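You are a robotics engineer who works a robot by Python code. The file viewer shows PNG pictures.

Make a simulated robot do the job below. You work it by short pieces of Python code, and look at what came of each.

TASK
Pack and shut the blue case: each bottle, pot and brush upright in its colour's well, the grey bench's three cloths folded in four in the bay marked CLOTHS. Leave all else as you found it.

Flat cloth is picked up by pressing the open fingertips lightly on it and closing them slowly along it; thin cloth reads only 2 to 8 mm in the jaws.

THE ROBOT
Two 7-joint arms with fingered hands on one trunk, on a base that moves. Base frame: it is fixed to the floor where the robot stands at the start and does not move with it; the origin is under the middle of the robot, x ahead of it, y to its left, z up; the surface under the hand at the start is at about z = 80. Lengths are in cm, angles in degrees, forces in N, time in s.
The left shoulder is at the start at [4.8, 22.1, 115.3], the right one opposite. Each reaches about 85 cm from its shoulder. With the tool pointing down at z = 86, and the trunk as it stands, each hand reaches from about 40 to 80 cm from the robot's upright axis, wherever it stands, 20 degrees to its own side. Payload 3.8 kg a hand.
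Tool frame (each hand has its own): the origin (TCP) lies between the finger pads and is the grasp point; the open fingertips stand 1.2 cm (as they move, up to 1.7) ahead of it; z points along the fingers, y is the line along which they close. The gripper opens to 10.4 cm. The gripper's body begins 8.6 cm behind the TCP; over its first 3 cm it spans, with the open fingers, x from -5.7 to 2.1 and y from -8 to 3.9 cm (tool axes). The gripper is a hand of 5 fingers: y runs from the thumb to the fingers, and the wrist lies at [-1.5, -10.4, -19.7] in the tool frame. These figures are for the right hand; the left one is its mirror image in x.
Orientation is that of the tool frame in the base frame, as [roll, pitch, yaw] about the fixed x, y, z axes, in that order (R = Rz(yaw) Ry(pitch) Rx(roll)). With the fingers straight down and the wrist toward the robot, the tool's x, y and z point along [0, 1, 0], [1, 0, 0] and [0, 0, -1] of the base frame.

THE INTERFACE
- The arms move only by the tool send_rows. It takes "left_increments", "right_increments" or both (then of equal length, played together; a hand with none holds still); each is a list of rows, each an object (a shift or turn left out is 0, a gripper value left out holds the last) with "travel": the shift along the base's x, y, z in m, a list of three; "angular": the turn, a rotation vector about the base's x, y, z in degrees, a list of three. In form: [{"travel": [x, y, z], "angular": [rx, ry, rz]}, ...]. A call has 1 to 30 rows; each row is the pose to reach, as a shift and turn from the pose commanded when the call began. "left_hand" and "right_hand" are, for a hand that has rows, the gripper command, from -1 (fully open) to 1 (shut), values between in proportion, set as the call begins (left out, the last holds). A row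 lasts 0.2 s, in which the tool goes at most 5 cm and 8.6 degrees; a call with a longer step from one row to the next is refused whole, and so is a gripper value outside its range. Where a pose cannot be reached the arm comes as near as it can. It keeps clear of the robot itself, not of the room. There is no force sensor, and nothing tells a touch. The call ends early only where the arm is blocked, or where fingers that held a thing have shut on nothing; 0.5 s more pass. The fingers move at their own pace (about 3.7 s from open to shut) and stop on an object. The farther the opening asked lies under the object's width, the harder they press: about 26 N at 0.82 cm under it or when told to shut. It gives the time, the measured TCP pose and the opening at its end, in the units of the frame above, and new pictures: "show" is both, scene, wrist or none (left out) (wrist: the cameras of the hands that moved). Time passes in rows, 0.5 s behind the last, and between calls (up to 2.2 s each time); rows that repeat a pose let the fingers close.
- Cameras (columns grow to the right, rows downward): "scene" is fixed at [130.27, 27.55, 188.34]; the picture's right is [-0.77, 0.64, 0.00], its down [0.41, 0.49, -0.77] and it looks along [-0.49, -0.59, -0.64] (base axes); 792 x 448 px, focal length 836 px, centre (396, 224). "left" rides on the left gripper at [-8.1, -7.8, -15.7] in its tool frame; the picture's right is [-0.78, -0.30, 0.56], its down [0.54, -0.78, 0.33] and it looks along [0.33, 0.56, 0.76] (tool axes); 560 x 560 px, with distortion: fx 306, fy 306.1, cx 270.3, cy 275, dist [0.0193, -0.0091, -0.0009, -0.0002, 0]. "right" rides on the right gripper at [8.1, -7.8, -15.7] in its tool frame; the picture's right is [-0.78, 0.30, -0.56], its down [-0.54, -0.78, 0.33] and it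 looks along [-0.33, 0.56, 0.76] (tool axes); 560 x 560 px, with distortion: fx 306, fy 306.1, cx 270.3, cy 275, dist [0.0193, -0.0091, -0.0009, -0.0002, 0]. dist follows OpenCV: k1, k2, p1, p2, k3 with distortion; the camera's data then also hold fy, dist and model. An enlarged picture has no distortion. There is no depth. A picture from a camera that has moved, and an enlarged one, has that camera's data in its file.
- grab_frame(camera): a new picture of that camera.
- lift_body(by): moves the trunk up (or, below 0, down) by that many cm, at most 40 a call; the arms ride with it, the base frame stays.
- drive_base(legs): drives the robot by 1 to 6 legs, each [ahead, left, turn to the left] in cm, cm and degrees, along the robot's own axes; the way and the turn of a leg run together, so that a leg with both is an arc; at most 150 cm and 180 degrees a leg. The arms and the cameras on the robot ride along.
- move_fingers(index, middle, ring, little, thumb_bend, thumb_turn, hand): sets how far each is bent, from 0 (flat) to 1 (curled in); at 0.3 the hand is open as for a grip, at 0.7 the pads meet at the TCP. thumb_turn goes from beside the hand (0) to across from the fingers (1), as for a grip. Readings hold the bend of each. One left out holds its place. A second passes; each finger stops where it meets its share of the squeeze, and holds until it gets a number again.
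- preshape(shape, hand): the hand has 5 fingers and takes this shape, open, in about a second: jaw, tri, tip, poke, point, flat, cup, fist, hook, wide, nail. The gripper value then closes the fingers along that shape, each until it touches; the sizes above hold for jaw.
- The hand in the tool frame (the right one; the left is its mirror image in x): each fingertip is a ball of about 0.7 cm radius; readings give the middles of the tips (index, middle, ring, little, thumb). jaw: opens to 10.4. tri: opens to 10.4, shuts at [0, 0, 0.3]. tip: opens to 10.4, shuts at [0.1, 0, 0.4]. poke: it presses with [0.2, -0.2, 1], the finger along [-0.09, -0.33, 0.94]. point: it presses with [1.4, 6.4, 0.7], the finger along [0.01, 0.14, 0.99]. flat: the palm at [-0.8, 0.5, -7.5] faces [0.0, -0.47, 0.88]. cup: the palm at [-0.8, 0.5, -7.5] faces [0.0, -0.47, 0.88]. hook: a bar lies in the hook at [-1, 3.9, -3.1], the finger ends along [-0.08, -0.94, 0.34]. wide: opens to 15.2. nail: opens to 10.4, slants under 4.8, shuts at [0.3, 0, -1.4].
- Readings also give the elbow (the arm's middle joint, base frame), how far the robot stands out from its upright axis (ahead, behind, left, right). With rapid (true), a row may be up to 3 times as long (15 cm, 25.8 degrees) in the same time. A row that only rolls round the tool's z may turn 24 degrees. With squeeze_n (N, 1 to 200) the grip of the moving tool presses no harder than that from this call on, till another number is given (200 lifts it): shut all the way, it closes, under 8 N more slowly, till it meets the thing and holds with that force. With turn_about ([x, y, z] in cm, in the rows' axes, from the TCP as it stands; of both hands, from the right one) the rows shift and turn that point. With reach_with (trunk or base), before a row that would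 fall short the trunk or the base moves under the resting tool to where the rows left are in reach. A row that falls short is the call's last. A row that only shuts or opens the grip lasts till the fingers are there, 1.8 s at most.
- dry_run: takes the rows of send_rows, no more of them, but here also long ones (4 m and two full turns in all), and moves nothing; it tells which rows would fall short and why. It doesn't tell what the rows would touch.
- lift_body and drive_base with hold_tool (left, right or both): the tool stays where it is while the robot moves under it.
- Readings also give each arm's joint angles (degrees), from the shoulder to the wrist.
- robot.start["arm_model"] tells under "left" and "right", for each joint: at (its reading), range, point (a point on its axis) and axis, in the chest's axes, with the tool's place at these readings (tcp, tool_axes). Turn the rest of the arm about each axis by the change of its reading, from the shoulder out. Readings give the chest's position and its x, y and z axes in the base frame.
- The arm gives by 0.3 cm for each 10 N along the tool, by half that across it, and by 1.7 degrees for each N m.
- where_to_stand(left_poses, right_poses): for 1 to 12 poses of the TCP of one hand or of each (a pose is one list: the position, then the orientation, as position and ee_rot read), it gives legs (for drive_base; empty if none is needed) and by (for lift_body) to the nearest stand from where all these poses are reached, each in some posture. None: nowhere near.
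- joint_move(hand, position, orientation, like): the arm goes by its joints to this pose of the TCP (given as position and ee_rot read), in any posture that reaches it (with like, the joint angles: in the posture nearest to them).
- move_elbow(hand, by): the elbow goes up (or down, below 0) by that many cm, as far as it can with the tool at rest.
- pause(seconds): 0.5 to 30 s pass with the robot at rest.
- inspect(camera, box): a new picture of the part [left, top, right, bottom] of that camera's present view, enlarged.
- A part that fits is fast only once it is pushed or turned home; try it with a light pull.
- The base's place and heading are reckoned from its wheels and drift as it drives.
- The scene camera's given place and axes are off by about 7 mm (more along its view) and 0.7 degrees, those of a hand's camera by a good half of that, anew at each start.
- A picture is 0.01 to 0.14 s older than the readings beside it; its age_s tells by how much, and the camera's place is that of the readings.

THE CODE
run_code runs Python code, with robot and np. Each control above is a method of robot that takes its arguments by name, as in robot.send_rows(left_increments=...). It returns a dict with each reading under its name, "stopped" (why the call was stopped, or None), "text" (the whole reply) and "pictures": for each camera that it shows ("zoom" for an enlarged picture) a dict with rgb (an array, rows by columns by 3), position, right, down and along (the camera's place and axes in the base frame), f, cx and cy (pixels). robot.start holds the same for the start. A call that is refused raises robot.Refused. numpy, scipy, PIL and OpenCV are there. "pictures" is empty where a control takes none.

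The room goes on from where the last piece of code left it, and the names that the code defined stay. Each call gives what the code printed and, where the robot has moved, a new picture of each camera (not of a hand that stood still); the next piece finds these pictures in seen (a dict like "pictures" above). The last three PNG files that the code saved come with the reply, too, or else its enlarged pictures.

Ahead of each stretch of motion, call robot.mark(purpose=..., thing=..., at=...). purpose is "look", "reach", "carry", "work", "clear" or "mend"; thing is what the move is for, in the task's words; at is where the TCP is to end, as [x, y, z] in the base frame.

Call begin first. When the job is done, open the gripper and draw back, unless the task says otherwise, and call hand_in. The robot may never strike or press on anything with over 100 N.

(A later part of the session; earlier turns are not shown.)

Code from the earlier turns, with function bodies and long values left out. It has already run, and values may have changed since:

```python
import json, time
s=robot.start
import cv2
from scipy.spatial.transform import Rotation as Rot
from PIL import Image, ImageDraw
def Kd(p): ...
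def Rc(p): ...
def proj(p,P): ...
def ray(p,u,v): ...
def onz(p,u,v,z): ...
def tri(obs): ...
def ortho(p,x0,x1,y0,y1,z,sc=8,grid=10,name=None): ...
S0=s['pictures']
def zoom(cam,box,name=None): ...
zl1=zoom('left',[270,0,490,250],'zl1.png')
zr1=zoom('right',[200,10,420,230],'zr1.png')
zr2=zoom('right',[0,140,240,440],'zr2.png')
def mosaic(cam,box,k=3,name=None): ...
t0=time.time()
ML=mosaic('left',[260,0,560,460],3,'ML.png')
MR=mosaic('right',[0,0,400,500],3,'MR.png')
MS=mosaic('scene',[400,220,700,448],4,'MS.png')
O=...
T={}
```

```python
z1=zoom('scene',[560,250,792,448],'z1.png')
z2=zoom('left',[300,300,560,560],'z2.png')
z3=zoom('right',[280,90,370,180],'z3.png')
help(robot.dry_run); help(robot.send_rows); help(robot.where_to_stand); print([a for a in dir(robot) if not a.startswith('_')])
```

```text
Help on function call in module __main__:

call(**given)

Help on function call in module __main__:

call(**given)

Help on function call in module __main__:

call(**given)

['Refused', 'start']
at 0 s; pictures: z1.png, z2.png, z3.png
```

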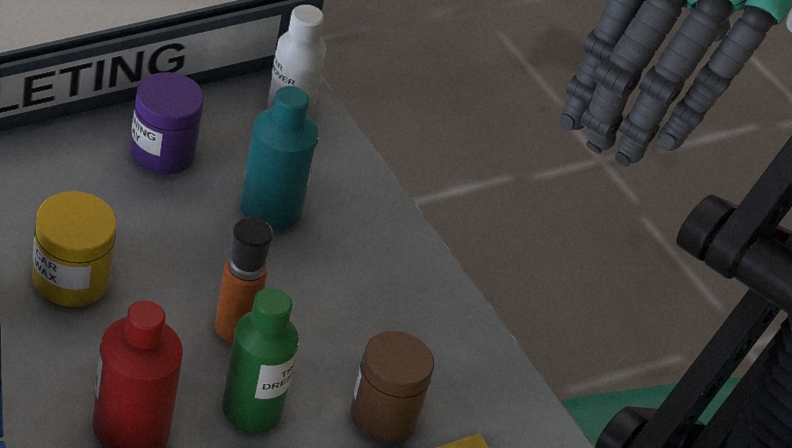

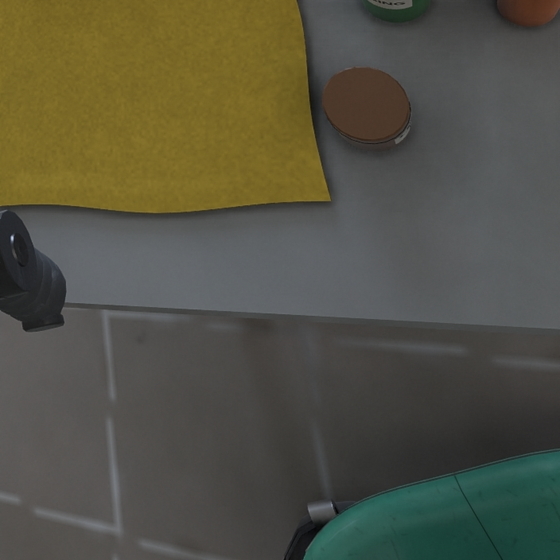

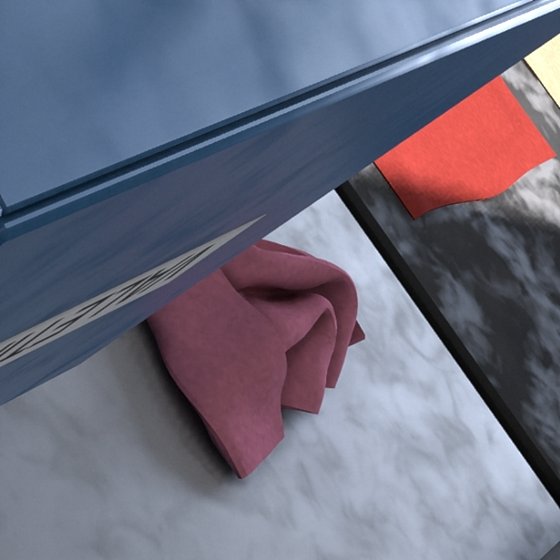

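```python
from scipy.optimize import least_squares
def adj(p,d):
    q=dict(p); R=Rot.from_rotvec(np.radians(d[3:6])).as_matrix()
    q['position']=p['position']+d[:3]
    for k in('right','down','along'): q[k]=R@p[k]
    return q
cams={id(ML):0,id(MR):1,id(MS):2}
keys=list(O)
flat=[['cb1','cb2'],['ct1','ct2','ct3','div'],['w_brown','w_purple','w_yellow','w_white','w_pink'],['ycorner','ycorner2']]
def res(x):
    D=x[:18].reshape(3,6);P=x[18:].reshape(-1,3)
    C=[adj(p,d) for p,d in zip((ML,MR,MS),D)]
    r=[]
    for k,X in zip(keys,P):
        for p,u,v in O[k]:
            r+=list((proj(C[cams[id(p)]],X)[0]-[u,v])/1.5)
    for g in flat:
        zz=np.array([P[keys.index(k)][2] for k in g]); r+=list((zz-zz.mean())/(0.05 if 'ycorner' not in g else .15))
    for i,(sp,sr) in enumerate([(.45,.45),(.45,.45),(.7,.7)]): r+=list(D[i,:3]/sp)+list(D[i,3:]/sr)
    return np.array(r)
x0=np.r_[np.zeros(18),np.array([T[k] for k in keys]).ravel()]
so=least_squares(res,x0,loss='soft_l1'); D=so.x[:18].reshape(3,6); print(D, so.cost)
P0={k:X for k,X in zip(keys,so.x[18:].reshape(-1,3))}
MLa,MRa,MSa=[adj(p,d) for p,d in zip((ML,MR,MS),D)]
for k in keys: print(k,P0[k],[np.round(proj((MLa,MRa,MSa)[cams[id(p)]],P0[k])[0]-[u,v],1).tolist() for p,u,v in O[k]])
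d=P0['ct3']-P0['ct1'];print(np.degrees(np.arctan2(d[1],d[0])),np.linalg.norm(d)); d=P0['ct2']-P0['ct1'];print(np.degrees(np.arctan2(d[1],d[0])),np.linalg.norm(d))
zt=P0['cb1'][2]
for uv in [(68,115),(80,600),(92,1170),(215,1323),(890,1357)]: print(onz(MLa,*uv,zt))
for uv in [(10,127),(815,97),(1115,525),(10,1200),(195,1395)]: print(onz(MRa,*uv,zt))
# knee of trunk
p=S0['scene']
for uv in [(755,350),(722,440)]:
    r=ray(p,*uv); print([ (p['position']+r*(y-p['position'][1])/r[1]) for y in(0,-8)])
```

```text
[[ 0.3  -0.04  0.07 -0.17 -0.23 -0.04]
 [-0.21  0.17 -0.36  0.12  0.37  0.11]
 [-0.15 -0.3   0.78 -0.18  0.07  0.49]] 16.645235033395085
red [ 67.47 -23.97  91.31] [[-0.8, 0.1], [0.9, 0.7], [0.4, -0.2]]
green [ 59.89 -19.71  90.82] [[-0.8, 0.4], [1.6, 0.5], [0.6, -0.3]]
brown [ 53.15 -13.59  85.59] [[-0.0, 0.0], [-0.0, -0.0]]
orange [ 55.61 -25.21  89.75] [[3.5, -0.7], [0.1, -1.4], [1.0, 2.4]]
yellow [ 61.55 -36.33  85.54] [[0.9, 0.0], [0.6, 0.3]]
teal [ 44.67 -31.72  91.05] [[0.1, 0.0], [0.1, 0.0]]
purple [ 46.8  -41.39  85.31] [[-0.1, -0.0], [-0.1, -0.0]]
white [ 35.12 -38.27  89.28] [[-0.7, -0.0], [-0.9, -0.2]]
ycorner [ 74.02 -17.37  79.67] [[-0.4, -0.1], [-0.0, 0.5]]
ycorner2 [49.51 -8.22 79.61] [[0.2, -0.4], [0.4, -0.1]]
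cb1 [88.27  1.99 79.71] [[0.2, -0.1], [-0.1, -0.2]]
cb2 [ 77.66 -25.93  79.71] [[0.0, 0.9], [0.9, -0.3]]
ct1 [88.36  1.93 84.49] [[0.6, 0.8], [0.5, -0.8]]
ct2 [ 77.85 -26.    84.5 ] [[-0.6, 2.8], [-1.3, 0.1], [-3.0, -0.8]]
ct3 [130.07 -14.05  84.49] [[1.0, -0.8], [-0.8, -0.8]]
div [105.32  -5.08  84.5 ] [[-0.7, -1.1], [-0.8, 0.9]]
w_brown [107.68 -11.1   83.52] [[-0.1, -0.0], [-0.0, 0.1]]
w_purple [115.69 -14.21  83.51] [[0.1, -0.2], [-0.2, -0.0]]
w_yellow [123.64 -17.22  83.52] [[-0.1, 0.1], [0.1, 0.1]]
w_white [104.19 -20.15  83.51] [[0.1, -0.1], [-0.1, -0.1]]
w_pink [112.24 -23.17  83.52] [[0.2, 0.6], [0.6, -0.3]]
lidback [ 74.73 -34.14  83.18] [[-0.3, -1.1], [-1.2, 0.8]]
lidtop1 [ 75.72 -31.15 114.37] [[-3.9, -0.1], [-1.0, -0.8]]
lidtop2 [ 72.82 -38.86 112.91] [[2.7, 0.1], [0.8, 0.8]]
rail [ 28.98 -41.31  85.79] [[-0.4, -0.0], [-0.5, -0.1]]
-20.95280347079 44.664067888832854
-110.60639706997856 29.83919040151707
[168.84 -23.64  79.71]
[103.75   1.08  79.71]
[60.62 17.62 79.71]
[49.78 13.17 79.71]
[ 39.31 -14.87  79.71]
[84.88  8.18 79.71]
[168.93 -24.13  79.71]
[145.01 -84.82  79.71]
[ 33.55 -29.97  79.71]
[ 29.13 -41.3   79.71]
[array([ 43.88,   0.  , 101.94]), array([18.79, -8.  , 76.85])]
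[array([42.13,  0.  , 79.94]), array([16.54, -8.  , 48.46])]
at 0 s; pictures: none, as the robot has not moved
```

```python
ZT=79.7
def Rz(a): return Rot.from_euler('z',a,degrees=True).as_matrix()
def Ry(a): return Rot.from_euler('y',a,degrees=True).as_matrix()
def Rx(a): return Rot.from_euler('x',a,degrees=True).as_matrix()
class BF:  # bench frame in the (drifting) base frame
    o=np.array([52.6,20.7,0.]); a=-110.8
def b2w(P): return np.array(P,float)@Rz(BF.a).T+BF.o
def w2b(P): return (np.array(P,float)-BF.o)@Rz(BF.a)
def camb(p):
    q=dict(p); q['position']=w2b(p['position'])
    for k in('right','down','along'): q[k]=p[k]@Rz(BF.a)
    return q
for k in keys: print(k,w2b(P0[k]))
Lb,Rb,Sb=camb(MLa),camb(MRa),camb(MSa)
print('wells',[ (n,onz(Lb,*uv,83.52)) for n,uv in dict(orange=(252,247),green=(406,333),teal=(388,252),red=(370,179)).items()])
print('pink base',onz(Rb,568,728,ZT), 'pink top', [onz(Rb,618,665,z) for z in (88,89,90)])
print('ycloth',[onz(Lb,*uv,ZT+.2) for uv in [(102,817),(474,723),(578,1178),(113,1185)]])
print('tcloth',[onz(Lb,*uv,ZT+.2) for uv in [(85,290),(89,129)]],[onz(Rb,*uv,ZT+.2) for uv in [(651,113),(800,116)]])
print('pink cloth',[onz(Rb,*uv,ZT+.5) for uv in [(955,502),(912,428),(1014,434),(985,392)]])
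print('bench far',onz(Rb,815,97,ZT),onz(Rb,1115,525,ZT))
print('robot',w2b([0,0,0]),0-BF.a)
AM=s['arm_model']
def fk(h,q,full=False):
    m=AM[h];R=np.eye(3);t=np.zeros(3);pts=[];axs=[]
    for i in range(7):
        a=np.array(m['axis'][i]);a=a/np.linalg.norm(a);p=np.array(m['point'][i])
        pts.append(R@p+t);axs.append(R@a)
        Ri=cv2.Rodrigues(a*np.radians(q[i]-m['at'][i]))[0]
        t=R@(p-Ri@p)+t;R=R@Ri
    P=R@np.array(m['tcp'])+t;Rt=R@np.array(m['tool_axes']).T
    return (P,Rt,np.array(pts),np.array(axs)) if full else (P,Rt)
def ik(h,P,Rt,q0,it=80,marg=3):
    lo,hi=np.array(AM[h]['range']).T;lo=lo+marg;hi=hi-marg;q=np.clip(np.array(q0,float),lo,hi)
    for _ in range(it):
        p,R,pts,axs=fk(h,q,True)
        e=np.r_[P-p,20*Rot.from_matrix(Rt@R.T).as_rotvec()]
        if np.linalg.norm(e)<.03:break
        J=np.vstack([np.cross(axs,p-pts).T,20*axs.T]);w=np.ones(7)
        for _2 in range(3):
            Jw=J*w;dq=np.degrees(Jw.T@np.linalg.solve(Jw@Jw.T+2*np.eye(6),e))*w
            bad=((q<=lo+1e-6)&(dq<0))|((q>=hi-1e-6)&(dq>0))
            if not bad.any():break
            w[bad]=0
        q=np.clip(q+dq*min(1,15/max(1e-9,abs(dq).max())),lo,hi)
    return q,np.linalg.norm(e)
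Cp=np.array(s['chest position']);Ca=np.array(s['chest axes']).T
for h in('left','right'):
    P,R=fk(h,s[h+'_joint angles']);print(Cp+Ca@P,s[h+'_position'],Rot.from_matrix(Ca@R).as_euler('xyz',degrees=True))
```

```text
red [36.48 29.76 91.31]
green [35.19 21.16 90.82]
brown [31.86 12.69 85.59]
orange [41.85 19.12 89.75]
yellow [50.14 28.62 85.54]
teal [51.82 11.2  91.05]
purple [60.1  16.62 85.31]
white [61.34  4.6  89.28]
ycorner [27.98 33.54 79.67]
ycorner2 [28.13  7.38 79.61]
cb1 [ 4.82 39.99 79.71]
cb2 [34.69 39.99 79.71]
ct1 [ 4.85 40.09 84.49]
ct2 [34.69 40.19 84.5 ]
ct3 [ 4.97 84.76 84.49]
div [ 5.38 58.44 84.5 ]
w_brown [10.17 62.78 83.52]
w_purple [10.23 71.37 83.51]
w_yellow [10.22 79.87 83.52]
w_white [19.87 62.73 83.51]
w_pink [19.83 71.34 83.52]
lidback [43.41 40.16 83.18]
lidtop1 [ 40.26  40.03 114.37]
lidtop2 [ 48.5   40.05 112.91]
rail [66.36 -0.06 85.79]
wells [('orange', array([19.85, 79.94, 83.52])), ('green', array([29.51, 62.74, 83.52])), ('teal', array([29.58, 71.3 , 83.52])), ('red', array([29.52, 79.93, 83.52]))]
pink base [49.8  38.48 79.7 ] pink top [array([49.41, 39.21, 88.  ]), array([49.59, 38.46, 89.  ]), array([49.78, 37.72, 90.  ])]
ycloth [array([ 1.76, 33.72, 79.9 ]), array([28.03, 33.41, 79.9 ]), array([28.15,  7.35, 79.9 ]), array([ 1.69,  7.62, 79.9 ])]
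tcloth [array([ 1.78, 92.77, 79.9 ]), array([  2.98, 118.58,  79.9 ])] [array([ 1.81, 92.74, 79.9 ]), array([  3.27, 118.24,  79.9 ])]
pink cloth [array([51.78, 95.23, 80.2 ]), array([42.47, 97.02, 80.2 ]), array([ 48.88, 114.97,  80.2 ]), array([ 42.7 , 115.18,  80.2 ])]
bench far [  0.6  124.68  79.7 ] [ 65.83 123.87  79.7 ]
robot [ 38.03 -41.82   0.  ] 110.8
[ 52.93  -3.74 120.04] [52.95, -3.74, 120.02] [179.85  -0.33  90.02]
[ 42.49 -43.33 121.34] [42.5, -43.32, 121.33] [179.7    0.11  90.31]
at 0 s; pictures: none, as the robot has not moved
```

```python
ortho(Lb,3,37,57,87,83.52,30,grid=2,name='wells.png')
def circ(c,r,z,n=60):
    a=np.linspace(0,2*np.pi,n);return np.stack([c[0]+r*np.cos(a),c[1]+r*np.sin(a),np.full(n,z)],1)
def overlay(p,curves,name,crop=None,k=1,col=(0,255,255)):
    I=Image.fromarray(p['rgb'])
    if crop: I=I.crop(crop)
    I=I.resize((int(I.width*k),int(I.height*k)),Image.LANCZOS);D=ImageDraw.Draw(I)
    for c in curves:
        uv=proj(p,c); 
        if crop: uv=uv-np.array(crop[:2])
        uv=(uv+.5)*k-.5; uv=uv[~np.isnan(uv[:,0])]
        if len(uv)==1: D.ellipse([uv[0,0]-2,uv[0,1]-2,uv[0,0]+2,uv[0,1]+2],outline=(255,0,0))
        elif len(uv): D.line([tuple(x) for x in uv],fill=col)
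    I.save(name)
IT={k:dict(c=w2b(P0[k])[:2],top=w2b(P0[k])[2]) for k in['red','green','brown','orange','yellow','teal','purple','white']}
IT['pink']=dict(c=np.array([49.6,38.46]),top=89.0)
def wid(k,u1,v1,u2,v2):
    X=np.r_[IT[k]['c'],IT[k]['top']-2]; return round(np.hypot(u2-u1,v2-v1)*((X-Sb['position'])@Sb['along'])/Sb['f'],2)
for k,a,b in [('red',(391,677,460,682),(345,735,491,748)),('green',(616,651,685,656),(584,706,696,720)),('teal',(653,291,715,296),(613,349,731,362)),('white',(684,143,741,149),(658,196,745,208)),('orange',(579,526,651,531),(565,592,640,604)),('yellow',(232,506,373,514),(232,506,373,514)),('purple',(409,283,527,292),(409,283,527,292)),('brown',(812,742,936,762),(812,742,936,762))]:
    print(k,wid(k,*a),wid(k,*b))
DIM=dict(red=(2.6,5.6,2.0),green=(2.6,4.4,2.0),teal=(2.6,4.9,2.0),white=(2.5,3.8,2.0),orange=(2.8,3.1,3.5),yellow=(5.8,5.6,1.3),purple=(5.2,5.0,1.3),brown=(5.0,4.8,1.3),pink=(2.2,3.2,2.0))
cv=[]
for k,d in IT.items():
    dc,db,hc=DIM[k]; d.update(dc=dc,db=db,hc=hc,h=d['top']-ZT)
    cv+=[circ(d['c'],dc/2,d['top']),circ(d['c'],dc/2,d['top']-hc),circ(d['c'],db/2,ZT)]
overlay(Sb,cv,'ov1.png',crop=(200,100,1000,912),k=1.3);overlay(Rb,cv,'ov2.png',crop=(0,480,700,1320),k=1.3)
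```

```text
red 2.58 5.47
green 2.61 4.26
teal 2.62 4.99
white 2.58 3.95
orange 2.85 3.0
yellow 5.86 5.86
purple 5.27 5.27
brown 4.85 4.85
at 0 s; pictures: wells.png, ov1.png, ov2.png
```

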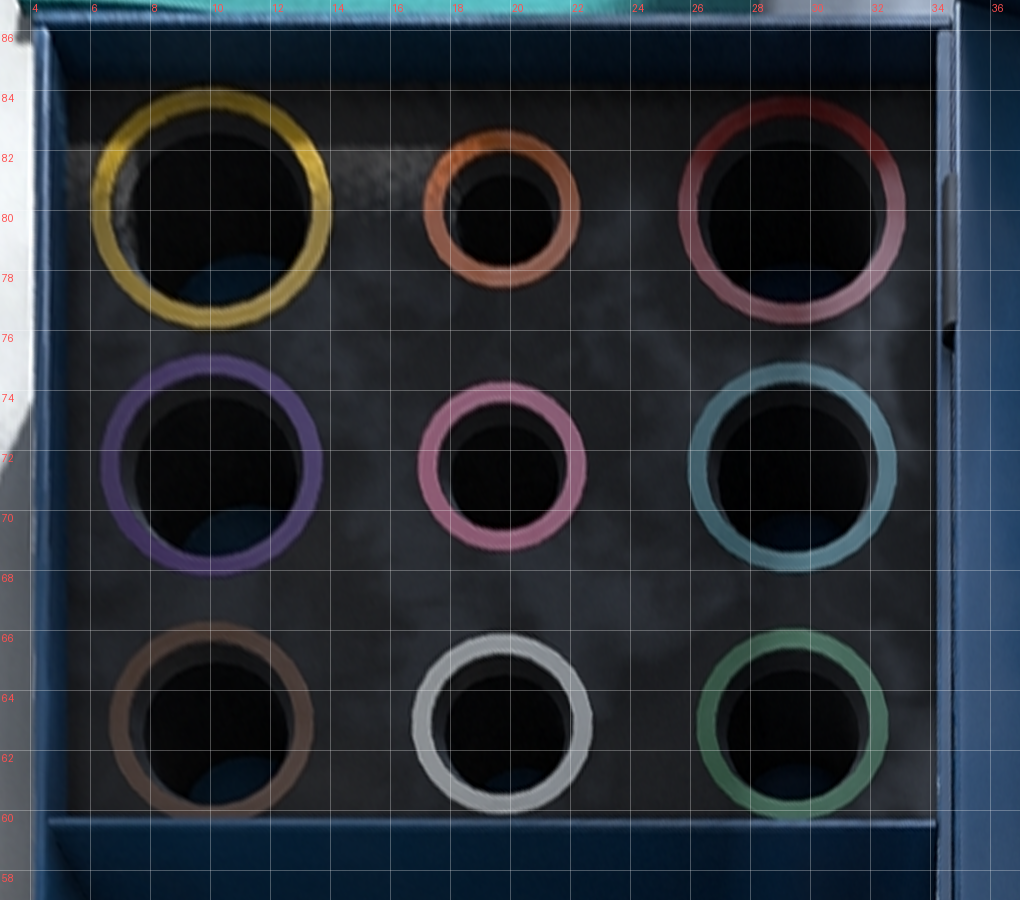

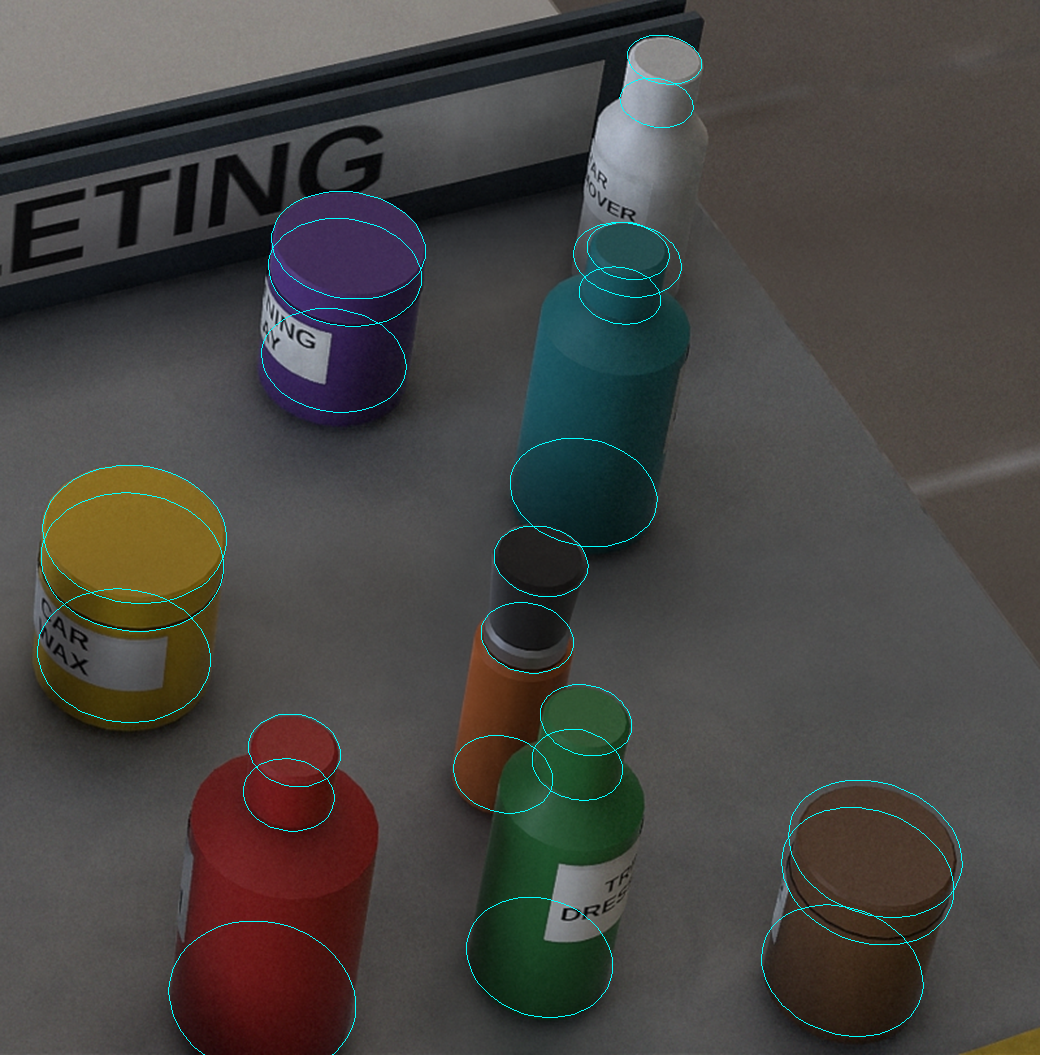

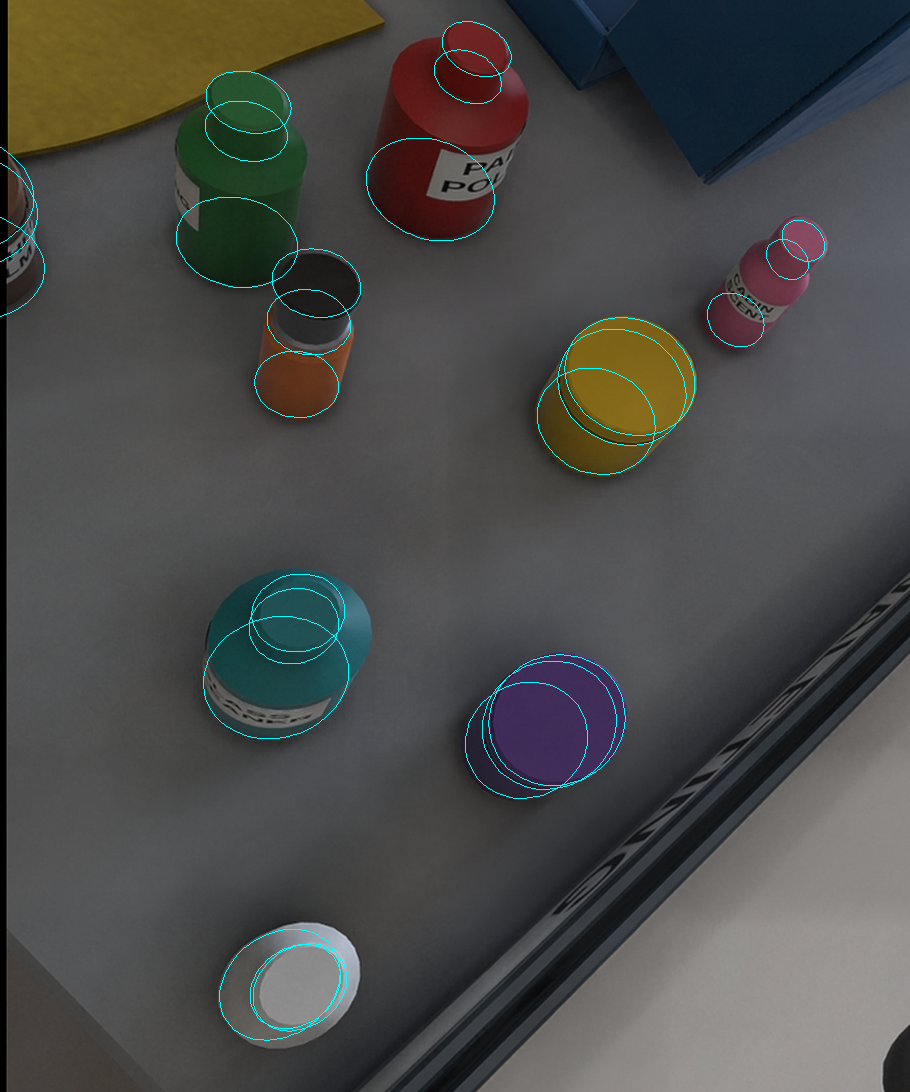

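```python
def Rtool(psi,tilt=0,roll=0):
    """fingers down; psi: heading of tool y; tilt>0: the fingers point forward (wrist lower); roll about tool y"""
    R0=np.array([[0,1,0],[1,0,0],[0,0,-1.]]).T
    return Rz(psi)@Ry(-tilt)@Rx(roll)@R0
rng=np.random.default_rng(0)
def ikc(h,P,R,q0=None,Cp=Cp,Ca=Ca,tries=1):
    q0=s[h+'_joint angles'] if q0 is None else q0
    return ik(h,Ca.T@(np.array(P,float)-Cp),Ca.T@R,q0)
t0=time.time()
for z in (85,100):
  print('right z',z)
  for x in (90,85,80,75,70,65,60,50,40,30):
    row=''
    for y in (50,40,30,20,10,0,-10,-20,-30,-40,-50):
        ok=[psi for psi in(-30,0,30,60,90) if ikc('right',[x,y,z],Rtool(psi))[1]<.2]
        row+=f"{(str(min(ok))+'..'+str(max(ok))) if ok else '-':>9}"
    print(x,row)
print(time.time()-t0)
for P in ([90,-22,85],[95,-22,90],[85,10,90],[70,30,90]):
    print(P,robot.where_to_stand(right_poses=[P+[180,0,90]])['text'])
```

```text
right z 85
90         -        -        -        -        -        -        -        -        -        -        -
85         -        -        -        -        -        -        -        -        -        -        -
80         -        -        -        -        -        -        -        -        -        -        -
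75         -        -        -        -        -        -     0..0   -30..0   -30..0        -        -
70         -        -        -        -        -  -30..30  -30..60  -30..30  -30..30   -30..0 -30..-30
65         -        -        -        -    0..60  -30..60  -30..90  -30..60  -30..60  -30..30   -30..0
60         -        -        -   30..60  -30..90  -30..90  -30..90  -30..90  -30..90  -30..60  -30..30
50         -        -        -    0..90  -30..90  -30..90  -30..90  -30..90  -30..90  -30..90  -30..90
40         -        -   30..90    0..90  -30..90  -30..90  -30..90  -30..90  -30..90  -30..90  -30..90
30         -        -   60..90    0..90  -30..90  -30..90   90..90   90..90   60..90    0..90  -30..90
right z 100
90         -        -        -        -        -        -        -        -        -        -        -
85         -        -        -        -        -        -        -        -        -        -        -
80         -        -        -        -        -        -        -        -        -        -        -
75         -        -        -        -        -        -    0..30  -30..30   -30..0 -30..-30        -
70         -        -        -        -   30..30  -30..30  -30..60  -30..60  -30..30  -30..30   -30..0
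65         -        -        -        -    0..60  -30..60  -30..90  -30..90  -30..60  -30..30  -30..30
60         -        -        -   30..60  -30..90  -30..90  -30..90  -30..90  -30..90  -30..60  -30..30
50         -        -   60..60    0..90  -30..90  -30..90  -30..90  -30..90  -30..90  -30..90  -30..90
40         -        -   30..90    0..90  -30..90  -30..90  -30..90  -30..90    0..90  -30..90  -30..90
30         -        -   60..90    0..90  -30..90  -30..90   90..90   90..90   60..90   30..90  -30..90
15.71289348602295
[90, -22, 85] legs: [[22.5, 0.0, 0.0]]
by: -10.0
[95, -22, 90] legs: [[22.5, 0.0, 0.0], [0.0, 0.0, 15.0]]
by: -10.0
[85, 10, 90] legs: [[15.0, 7.5, 0.0], [0.0, 0.0, 15.0]]
by: -10.0
[70, 30, 90] legs: [[15.0, 22.5, 0.0]]
by: 0.0
at 0 s; pictures: scene
```

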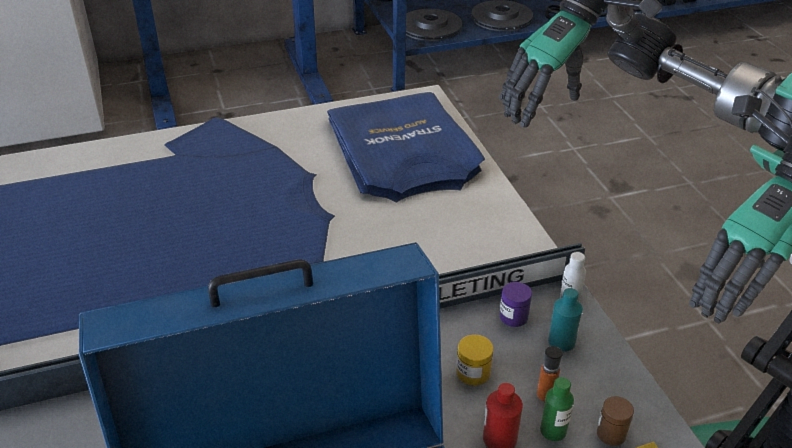

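```python
WELL={'brown':(10.2,62.75),'purple':(10.2,71.35),'yellow':(10.2,79.9),'white':(19.85,62.75),'pink':(19.85,71.35),'orange':(19.85,79.9),'green':(29.5,62.75),'teal':(29.5,71.35),'red':(29.5,79.9)}
def ikb(h,stand,P,R,q0=None,dz=0):
    Rs=Rz(stand[2]);Pr=Rs.T@(np.array(P,float)-[stand[0],stand[1],dz])
    return ikc(h,Pr,Rs.T@R,q0)
def test(stand,verbose=True):
    out=[]
    for k in['red','green','brown','orange','yellow','teal','pink']:
        P=np.r_[IT[k]['c'],IT[k]['top']-1]
        ok=[psi for psi in(-30,-15,0,15,30,45,60,75,90) if ikb('right',stand,P,Rtool(psi))[1]<.15]
        ok2=[psi for psi in(0,15,30,45,60,75,90) if ikb('right',stand,np.r_[WELL[k],IT[k]['top']],Rtool(psi))[1]<.15]
        out.append(f"{k}:{(min(ok),max(ok)) if ok else None}>{(min(ok2),max(ok2)) if ok2 else None}")
    print(stand,' '.join(out))
for st in[(-33,40,30),(-33,40,45),(-33,32,45),(-33,32,60),(-30,40,45),(-30,45,30),(-30,32,55)]: test(st)
```

```text
(-33, 40, 30) red:(-30, 90)>None green:(-30, 90)>(0, 90) brown:(-30, 90)>(0, 90) orange:(-30, 75)>(0, 90) yellow:(-30, 30)>(0, 90) teal:(-30, 15)>(0, 90) pink:(-30, 45)>(0, 90)
(-33, 40, 45) red:(-30, 90)>(0, 90) green:(-30, 90)>(0, 90) brown:(-30, 90)>(0, 90) orange:(-30, 90)>(0, 90) yellow:(-30, 60)>(0, 90) teal:(-30, 30)>(0, 90) pink:(-30, 60)>(0, 90)
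(-33, 32, 45) red:(-30, 90)>None green:(-30, 90)>(0, 90) brown:(-30, 90)>(0, 90) orange:(-30, 90)>(15, 90) yellow:(-30, 60)>(0, 90) teal:(-30, 45)>(0, 90) pink:(-30, 60)>(0, 90)
(-33, 32, 60) red:(-30, 90)>(0, 90) green:(-30, 90)>(0, 90) brown:(-30, 90)>(0, 90) orange:(-30, 90)>(0, 90) yellow:(-30, 75)>(0, 90) teal:(-30, 45)>(0, 90) pink:(-30, 75)>(0, 90)
(-30, 40, 45) red:(-30, 90)>(0, 90) green:(-30, 90)>(0, 90) brown:(-30, 90)>(0, 90) orange:(-30, 90)>(0, 90) yellow:(-30, 75)>(0, 90) teal:(-30, 45)>(0, 90) pink:(-30, 90)>(0, 90)
(-30, 45, 30) red:(-30, 90)>(0, 90) green:(-30, 90)>(0, 90) brown:(-30, 90)>(0, 90) orange:(-30, 90)>(0, 90) yellow:(-30, 45)>(0, 90) teal:(-30, 15)>(0, 90) pink:(-30, 60)>(0, 90)
(-30, 32, 55) red:(-30, 90)>(0, 90) green:(-30, 90)>(0, 90) brown:(-30, 90)>(0, 90) orange:(-30, 90)>(0, 90) yellow:(-30, 90)>(0, 90) teal:(-30, 60)>(0, 90) pink:(-30, 90)>(0, 90)
at 0 s; pictures: none, as the robot has not moved
```

```python
from scipy.ndimage import map_coordinates, gaussian_filter
def feat(p,mode):
    key='_f'+mode
    st=FC.setdefault(id(p['rgb']),{'keep':p['rgb']})
    if key not in st:
        a=gaussian_filter(p['rgb'].astype('f4'),(1.0,1.0,0))
        if mode=='c': a=a/(a.sum(2,keepdims=True)+20)*400
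        st[key]=a
    return st[key]
FC={}
def edges(p,P,P2,w,mode='c',thr=2.0,want=None):
    """P: model points, P2: points a bit along the curve. -> edge pixel, normal, ok"""
    uv=proj(p,P);t=proj(p,P2)-uv;t/=np.linalg.norm(t,axis=1,keepdims=True)+1e-9
    n=np.stack([t[:,1],-t[:,0]],1);ss=np.arange(-w-1,w+1.01,.5)
    F=feat(p,mode);H,W=F.shape[:2]
    ok=np.isfinite(uv).all(1)&np.isfinite(n).all(1);uv=np.nan_to_num(uv);n=np.nan_to_num(n);t=np.nan_to_num(t)
    ok&=(uv[:,0]>w+12)&(uv[:,0]<W-w-12)&(uv[:,1]>w+12)&(uv[:,1]<H-w-12)
    V=0
    for o in(-1,0,1):
        Q=uv[:,None]+ss[None,:,None]*n[:,None]+o*t[:,None]
        V=V+np.stack([map_coordinates(F[...,c],[Q[...,1],Q[...,0]],order=1,mode='nearest') for c in range(3)],-1)/3
    G=np.linalg.norm(V[:,2:]-V[:,:-2],axis=2);sm=ss[1:-1]
    i=np.clip(G.argmax(1),1,len(sm)-2);r=np.arange(len(i));a,b,c=G[r,i-1],G[r,i],G[r,i+1]
    ok&=(b>=a)&(b>=c)&(b>thr)
    d=sm[i]+.25*(a-c)/np.minimum(a-2*b+c,-1e-6)
    return uv+np.clip(d,-w,w)[:,None]*n,n,ok
def arc(c,r,z,a0,a1,n,ax=None):
    a=np.linspace(a0,a1,n);f=lambda a:np.stack([c[0]+r*np.cos(a),c[1]+r*np.sin(a),np.full(n,z)],1)
    return f(a),f(a+.02)
def sil(cam,c,z0,rb,hs,rc,top,n=12,bottle=True):
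    """outline points of an upright item seen from cam"""
    d=cam[:2]-c;D=np.linalg.norm(d);a=np.arctan2(d[1],d[0]);b=np.arccos(min(rb/D,.99));out=[]
    for sg in(1,-1):
        zz=np.linspace(z0+.5,z0+hs-.4,n);P=np.stack([np.full(n,c[0]+rb*np.cos(a+sg*b)),np.full(n,c[1]+rb*np.sin(a+sg*b)),zz],1);out.append((P,P+[0,0,.05]))
    out.append(arc(c,rb-.12,z0+.05,a-b*.75,a+b*.75,n))
    if bottle: out.append(arc(c,rc-.08,z0+top-.05,a+1.7,a+2*np.pi-1.7,n))
    else: out.append(arc(c,rc-.08,z0+top-.05,a+1.7,a+2*np.pi-1.7,2*n))
    return np.vstack([o[0] for o in out]),np.vstack([o[1] for o in out])
names=list(IT)
HS=dict(red=8.3,green=8,teal=8.3,white=7,orange=6.2,yellow=4.3,purple=4.3,brown=4.3,pink=6.3)
for k,(dc,db) in dict(red=(2.6,5.47),green=(2.6,4.3),teal=(2.6,4.95),white=(2.6,3.95),orange=(2.85,3.1),yellow=(5.86,5.8),purple=(5.27,5.2),brown=(4.85,4.8),pink=(2.5,3.4)).items(): IT[k].update(dc=dc,db=db,hs=HS[k])
IT['white']['h']=10.3
RING=dict(yellow=8.0,purple=7.35,brown=6.8,orange=5.25,pink=5.6,white=6.0,red=7.55,teal=6.95,green=6.35)
base=[camb(ML),camb(MR),camb(MS)]
vis={0:['red','green','brown','orange'],1:['red','green','orange','yellow','teal','purple','pink'],2:['red','green','orange','yellow','teal','purple','white','brown']}
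pk=[k for k in keys if k not in IT and k not in('lidtop1','lidtop2','lidback')]
def unpack(x):
    D=x[:18].reshape(3,6);zt=x[18];I=x[19:19+45].reshape(9,5);P=x[64:].reshape(-1,3);return [adj(p,d) for p,d in zip(base,D)],D,zt,I,P
x=np.r_[np.array([np.r_[Rz(BF.a).T@d[:3],Rz(BF.a).T@d[3:]] for d in D]).ravel(),ZT-.2,np.array([[*IT[k]['c'],IT[k]['db']/2,IT[k]['dc']/2,IT[k]['h']] for k in names]).ravel(),np.array([w2b(P0[k]) for k in pk]).ravel()]
def model(C,zt,I,ci,k):
    v=I[names.index(k)];return sil(C[ci]['position'],v[:2],zt,v[2],HS[k],v[3],v[4])
for w in(12,8,5,3):
    C,D_,zt,I,P=unpack(x);E={}
    for ci in vis:
        for k in vis[ci]: E[ci,k]=edges(C[ci],*model(C,zt,I,ci,k),w,'i' if k=='white' else 'c')
    def res(x):
        C,D_,zt,I,P=unpack(x);r=[]
        for (ci,k),(e,n,ok) in E.items(): r.append((((proj(C[ci],model(C,zt,I,ci,k)[0])-e)*n).sum(1))[ok]/1.5)
        for k,X in zip(pk,P):
            for p,u,v in O[k]: r.append((proj(C[cams[id(p)]],X)[0]-[u,v])/1.0)
        for k in IT:
            v=I[names.index(k)]
            for p,u,vv in O.get(k,[(MR,618,665)]): r.append((proj(C[cams[id(p)]],[v[0],v[1],zt+v[4]])[0]-[u,vv])/1.0)
            r.append([(v[3]-IT[k]['dc']/2)/.05])
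        for g in flat:
            zz=np.array([P[pk.index(k)][2] for k in g]); r.append((zz-zz.mean())/(0.04 if 'ycorner' not in g else .1))
        r.append([(P[pk.index('cb1')][2]-zt)/.05,(P[pk.index('ycorner')][2]-zt-.2)/.1])
        for i,(sp,sr) in enumerate([(.45,.45),(.45,.45),(.7,.7)]): r+=[D_[i,:3]/sp,D_[i,3:]/sr]
        return np.concatenate(r)
    so=least_squares(res,x,loss='cauchy',max_nfev=25);x=so.x;print(w,so.cost,np.median(abs(so.fun)))
C0,D_,zt,I,P=unpack(x);print(D_,zt)
for k,v in zip(names,I):print(k,v)
for k,v in zip(pk,P):print(k,v)
cv=[]
for k,v in zip(names,I): cv+=[circ(v,v[3],zt+v[4]),circ(v,v[2],zt),circ(v,v[2],zt+HS[k])]
overlay(C0[2],cv,'ov1.png',crop=(200,100,1000,912),k=1.1)
```

```text
12 285.9476373402284 0.4027785101410936
8 256.15454368973485 0.3537703342399767
5 185.7682860239929 0.32866792592839816
3 155.02999973511123 0.3180273651741044
[[-0.03  0.23  0.06  0.49 -0.45 -0.1 ]
 [-0.07 -0.2  -0.02 -0.35 -0.25  0.15]
 [ 0.29 -0.03 -0.11 -0.42 -0.59  0.68]] 79.9871042121603
red [36.74 29.61  2.65  1.31 11.98]
green [35.52 21.03  2.06  1.32 11.49]
brown [32.08 12.61  2.17  2.42  6.51]
orange [42.29 18.98  1.51  1.41 10.49]
yellow [50.38 28.5   2.89  2.99  6.36]
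teal [51.97 11.29  2.33  1.37 12.03]
purple [60.26 16.59  2.58  2.69  6.35]
white [61.15  4.89  1.9   1.31 10.66]
pink [49.83 38.11  1.69  1.32 10.  ]
ycorner [28.48 33.31 80.47]
ycorner2 [28.56  7.34 80.53]
cb1 [ 5.58 39.67 80.41]
cb2 [35.1  39.77 80.42]
ct1 [ 5.52 39.8  85.05]
ct2 [35.07 40.17 85.05]
ct3 [ 5.59 84.21 85.05]
div [ 6.12 57.97 85.05]
w_brown [10.91 62.12 84.32]
w_purple [10.97 70.63 84.32]
w_yellow [10.95 79.04 84.32]
w_white [20.47 62.13 84.32]
w_pink [20.43 70.65 84.32]
rail [66.46  0.07 86.95]
at 0 s; pictures: ov1.png
```

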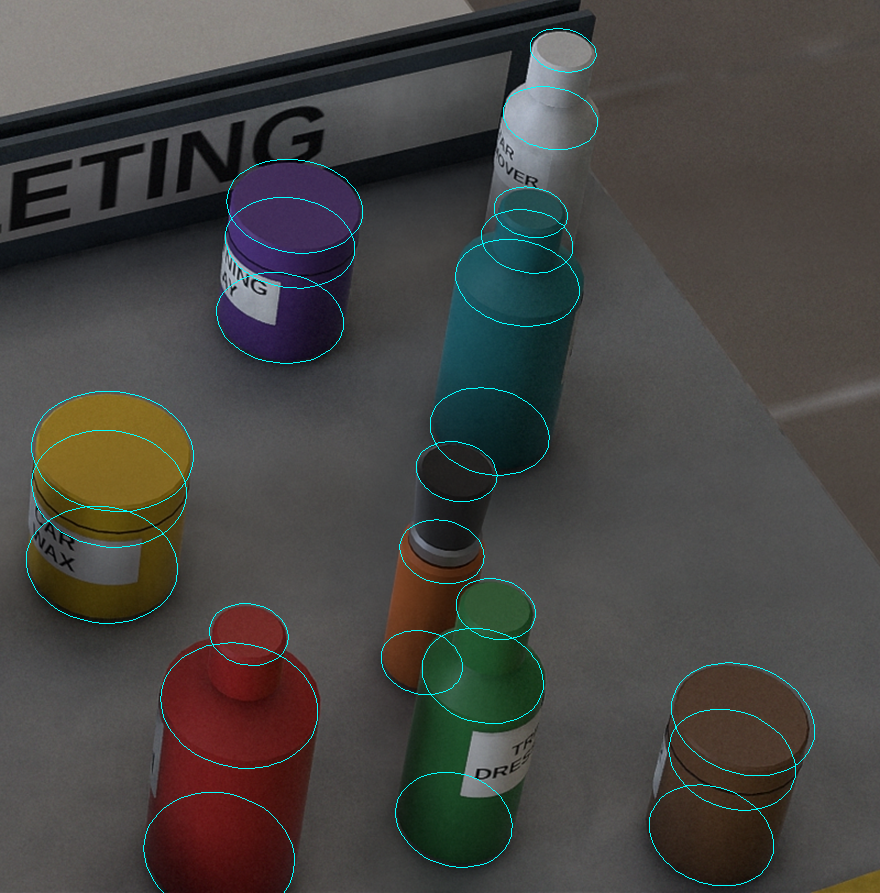

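```python
from scipy.spatial.transform import Slerp
for k,v in zip(names,I): IT[k].update(c=v[:2].copy(),h=v[4],db=2*v[2],dc=2*v[3])
ZT=80.1
ST=dict(s); CMD={}
def E2R(e): return Rot.from_euler('xyz',e,degrees=True).as_matrix()
def meas(h,r=None):
    r=r or ST; return np.array(r[h+'_position'],float),E2R(r[h+'_ee_rot'])
def measb(h,r=None):
    P,R=meas(h,r); return w2b(P),Rz(BF.a).T@R
def sync(*hs):
    for h in hs or('left','right'): CMD[h]=meas(h)
def cmdb(h): return w2b(CMD[h][0]),Rz(BF.a).T@CMD[h][1]
sync()
def upd(r):
    ST.update({k:v for k,v in r.items() if k!='pictures'}); 
    if r.get('stopped'): print('STOPPED:',r['stopped'])
    return r
def psiof(R): return np.degrees(np.arctan2(R[1,1],R[0,1]))
def show(*hs):
    for h in hs or('left','right'):
        P,R=measb(h);print(f"t={ST['time_s']} {h} b={P} psi={psiof(R):.1f} z={R[:,2]} err={meas(h)[0]-CMD[h][0]} open={ST[h+'_opening']} q={ST[h+'_joint angles']} elbow={w2b(ST[h+'_elbow'])}")
def dense(P0,R0,wps,blend):
    Ps=[np.array(P0,float)];Rs=[R0]
    for w in wps: Ps.append(np.array(w[0],float));Rs.append(w[1] if len(w)>1 and w[1] is not None else Rs[-1])
    Ps=np.array(Ps);n=len(Ps)-1;L=np.linalg.norm(np.diff(Ps,axis=0),axis=1)
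    ts=np.linspace(0,n,n*200+1);lin=lambda t:np.stack([np.interp(t,np.arange(n+1),Ps[:,i]) for i in range(3)],-1)
    X=lin(ts)
    for i in range(1,n):
        if min(L[i-1],L[i])<1e-3: continue
        b=min(blend,L[i-1]*.5,L[i]*.5);ta,tb=i-b/L[i-1],i+b/L[i];m=(ts>ta)&(ts<tb)
        u=np.where(ts[m]<i,.5*(ts[m]-ta)/(i-ta),.5+.5*(ts[m]-i)/(tb-i))[:,None]
        X[m]=(1-u)**2*lin(ta)+2*u*(1-u)*Ps[i]+u**2*lin(tb)
    return X,Slerp(np.arange(n+1),Rot.from_matrix(Rs))(ts)
def timing(X,Q,v,w,acc,vend,dend,vstart,dstart):
    dl=np.linalg.norm(np.diff(X,axis=0),axis=1);da=np.degrees((Q[1:]*Q[:-1].inv()).magnitude())
    ds=np.maximum(np.maximum(dl,da*v/w),1e-7);S=np.r_[0,np.cumsum(ds)];sm=(S[1:]+S[:-1])/2;rem=S[-1]-sm
    vv=np.minimum(v,np.minimum(np.sqrt(2*acc*sm+.1),np.sqrt(2*acc*rem+.1)))
    if vend: vv=np.minimum(vv,np.sqrt(vend**2+2*acc*np.maximum(rem-dend,0)))
    if vstart: vv=np.minimum(vv,np.sqrt(vstart**2+2*acc*np.maximum(sm-dstart,0)))
    return np.r_[0,np.cumsum(ds/vv)]
def plan(paths,v=4.2,w=7.5,acc=1.5,blend=6,vend=None,dend=0,vstart=None,dstart=0,nmin=1):
    D={};N=nmin
    for h,wps in paths.items():
        X,Q=dense(*cmdb(h),wps,blend);T_=timing(X,Q,v,w,acc,vend,dend,vstart,dstart);D[h]=(X,Q,T_);N=max(N,int(np.ceil(T_[-1])))
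    out={}
    for h,(X,Q,T_) in D.items():
        tt=np.arange(1,N+1)/N*T_[-1];tt[-1]=T_[-1]
        out[h]=list(zip(np.stack([np.interp(tt,T_,X[:,i]) for i in range(3)],1),Slerp(T_,Q)(tt).as_matrix()))
    return out
def torows(h,seq):
    P0_,R0=CMD[h]
    return [dict(travel=((b2w(P)-P0_)/100).round(5).tolist(),angular=np.degrees(Rot.from_matrix(Rz(BF.a)@R@R0.T).as_rotvec()).round(3).tolist()) for P,R in seq]
def gval(o): return float(np.clip(1-2*o/10.4,-1,1))
def play(seqs,op={},dry=False,**kw):
    N=len(next(iter(seqs.values())));nch=int(np.ceil(N/30));sz=int(np.ceil(N/nch))
    if dry:
        st=max(1,int(np.ceil(N/29)));r=robot.dry_run(**{h+'_increments':torows(h,q[::-1][::st][::-1]) for h,q in seqs.items()});print('dry:',r['text'][:600]);return r
    for i in range(0,N,sz):
        a={h+'_increments':torows(h,q[i:i+sz]) for h,q in seqs.items()}
        if i==0: a.update({h+'_hand':gval(o) for h,o in op.items()})
        r=upd(robot.send_rows(**a,**kw))
        if r['stopped']: sync(*seqs);print(r['text'][:900]);return r
        for h,q in seqs.items():
            P,R=q[i:i+sz][-1];CMD[h]=(b2w(P),Rz(BF.a)@R)
    return r
def go(paths,op={},dry=False,send={},**kw): return play(plan(paths,**kw),op,dry,**send)
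def grip(h,o,n=1,**kw): return play({h:[cmdb(h)]*n},{h:o},**kw)
def mark(purpose,thing,at): robot.mark(purpose=purpose,thing=thing,at=[round(float(x),1) for x in b2w(at)])
def item_at(k,z): return np.r_[IT[k]['c'],z]
Rw=Rtool(110.8)
tgt=item_at('white',ZT+IT['white']['h']+9)
go({'right':[(tgt,Rw),(tgt-[0,0,10],)]},dry=True)
mark('reach','white bottle',tgt-[0,0,10])
r=upd(robot.preshape(shape='tri',hand='right'));print(r['right_fingertips'],r['right_bend'])
r=go({'right':[(tgt+[0,0,6],Rw),(tgt,)]},{'right':6.0});print(r['text']);show('right')
```

```text
dry: every row is in reach
right fingertips at the last pose, as now bent (base frame): [[41.2, -37.6, 89.5], [41.3, -39.3, 89.4], [41.3, -41.0, 89.8], [41.1, -42.5, 91.7], [29.5, -38.2, 89.6]]
[[0.99, 5.78, 0.31], [-0.91, 5.91, 0.48], [-2.52, -0.76, -4.99], [-3.74, -0.8, -5.57], [-0.02, -5.95, 0.2]] [0.31, 0.3, 0.92, 0.92, 0.3, 0.97]
time_s: 3.2
left_position: [52.96, -3.75, 119.99]
left_ee_rot: [179.9, -0.4, 90.1]
left_opening: 10.37
left_shape: jaw
left_bend: [0.3, 0.3, 0.3, 0.3, 0.3, 0.97]
left_fingertips: [[-0.61, 5.8, 0.22], [1.1, 5.91, 0.36], [2.8, 5.98, -0.02], [4.19, 5.68, -1.94], [-0.06, -5.87, 0.19]]
left_joint angles: [118.6, 12.9, -74.5, 80.9, -107.8, 99.0, -115.6]
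left_elbow: [31.69, 25.79, 126.5]
right_position: [35.42, -38.16, 99.79]
right_ee_rot: [180.0, 0.1, 89.9]
right_opening: 5.89
right_shape: tri
right_bend: [0.47, 0.47, 0.95, 0.96, 0.47, 1.0]
right_fingertips: [[0.77, 3.53, 0.43], [-0.99, 3.76, 0.36], [-2.45, -0.62, -5.5], [-3.64, -0.82, -6.2], [-0.04, -3.79, 0.38]]
right_joint angles: [97.3, 118.0, -80.5, 140.0, 81.9, -61.7, 25.5]
right_elbow: [-6.29, -49.29, 115.9]
right joints allow a turn about the tool's z of: [20.0, -140.0]
trunk travel left (down, up): [-23.1, 22.5]
robot x, y, heading: [0.19, -0.11, 0.0]
stands out: [61.0, 32.0, 33.0, 56.0]
chest position: [0.91, -0.02, 115.86]
chest axes: [[0.991, 0.0, -0.1337], [0.0, 1.0, 0.0001], [0.1337, -0.0001, 0.991]]
t=3.2 right b=[61.12  4.84 99.79] psi=110.7 z=[ 0.  0. -1.] err=[-0.04  0.04  0.03] open=5.89 q=[97.3, 118.0, -80.5, 140.0, 81.9, -61.7, 25.5] elbow=[ 86.34 -30.2  115.9 ]
at 3 s; pictures: scene, right
```

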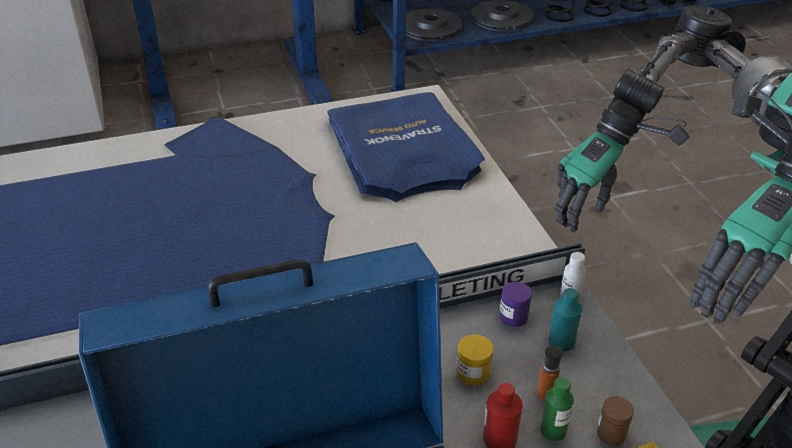

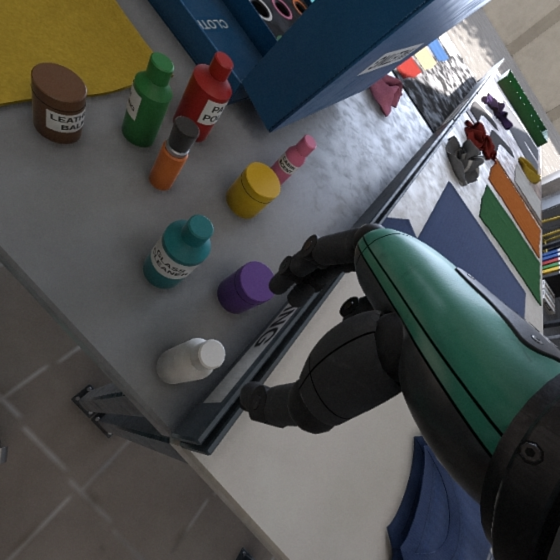

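```python
MR2=mosaic('right',[10,0,340,460],3)
R2=camb(MR2)
def adjc(p,d):
    """mount error d given in the camera's own axes"""
    A=Rc(p).T;return adj(p,np.r_[A@d[:3],A@d[3:]])
def tocam(p,d): return np.r_[Rc(p)@d[:3],Rc(p)@d[3:]]
MT={'left':tocam(base[0],D_[0]),'right':tocam(base[1],D_[1]),'scene':tocam(base[2],D_[2])}
def itemcurves(ks,zt=None):
    zt=ZT if zt is None else zt;cv=[]
    for k in ks:
        d=IT[k];cv+=[circ(d['c'],d['dc']/2,zt+d['h']),circ(d['c'],d['db']/2,zt),circ(d['c'],d['db']/2,zt+d['hs'])]
    return cv
overlay(adjc(R2,MT['right']),itemcurves(names,79.99),'ov1.png')
```

```text
at 3 s; pictures: ov1.png
```

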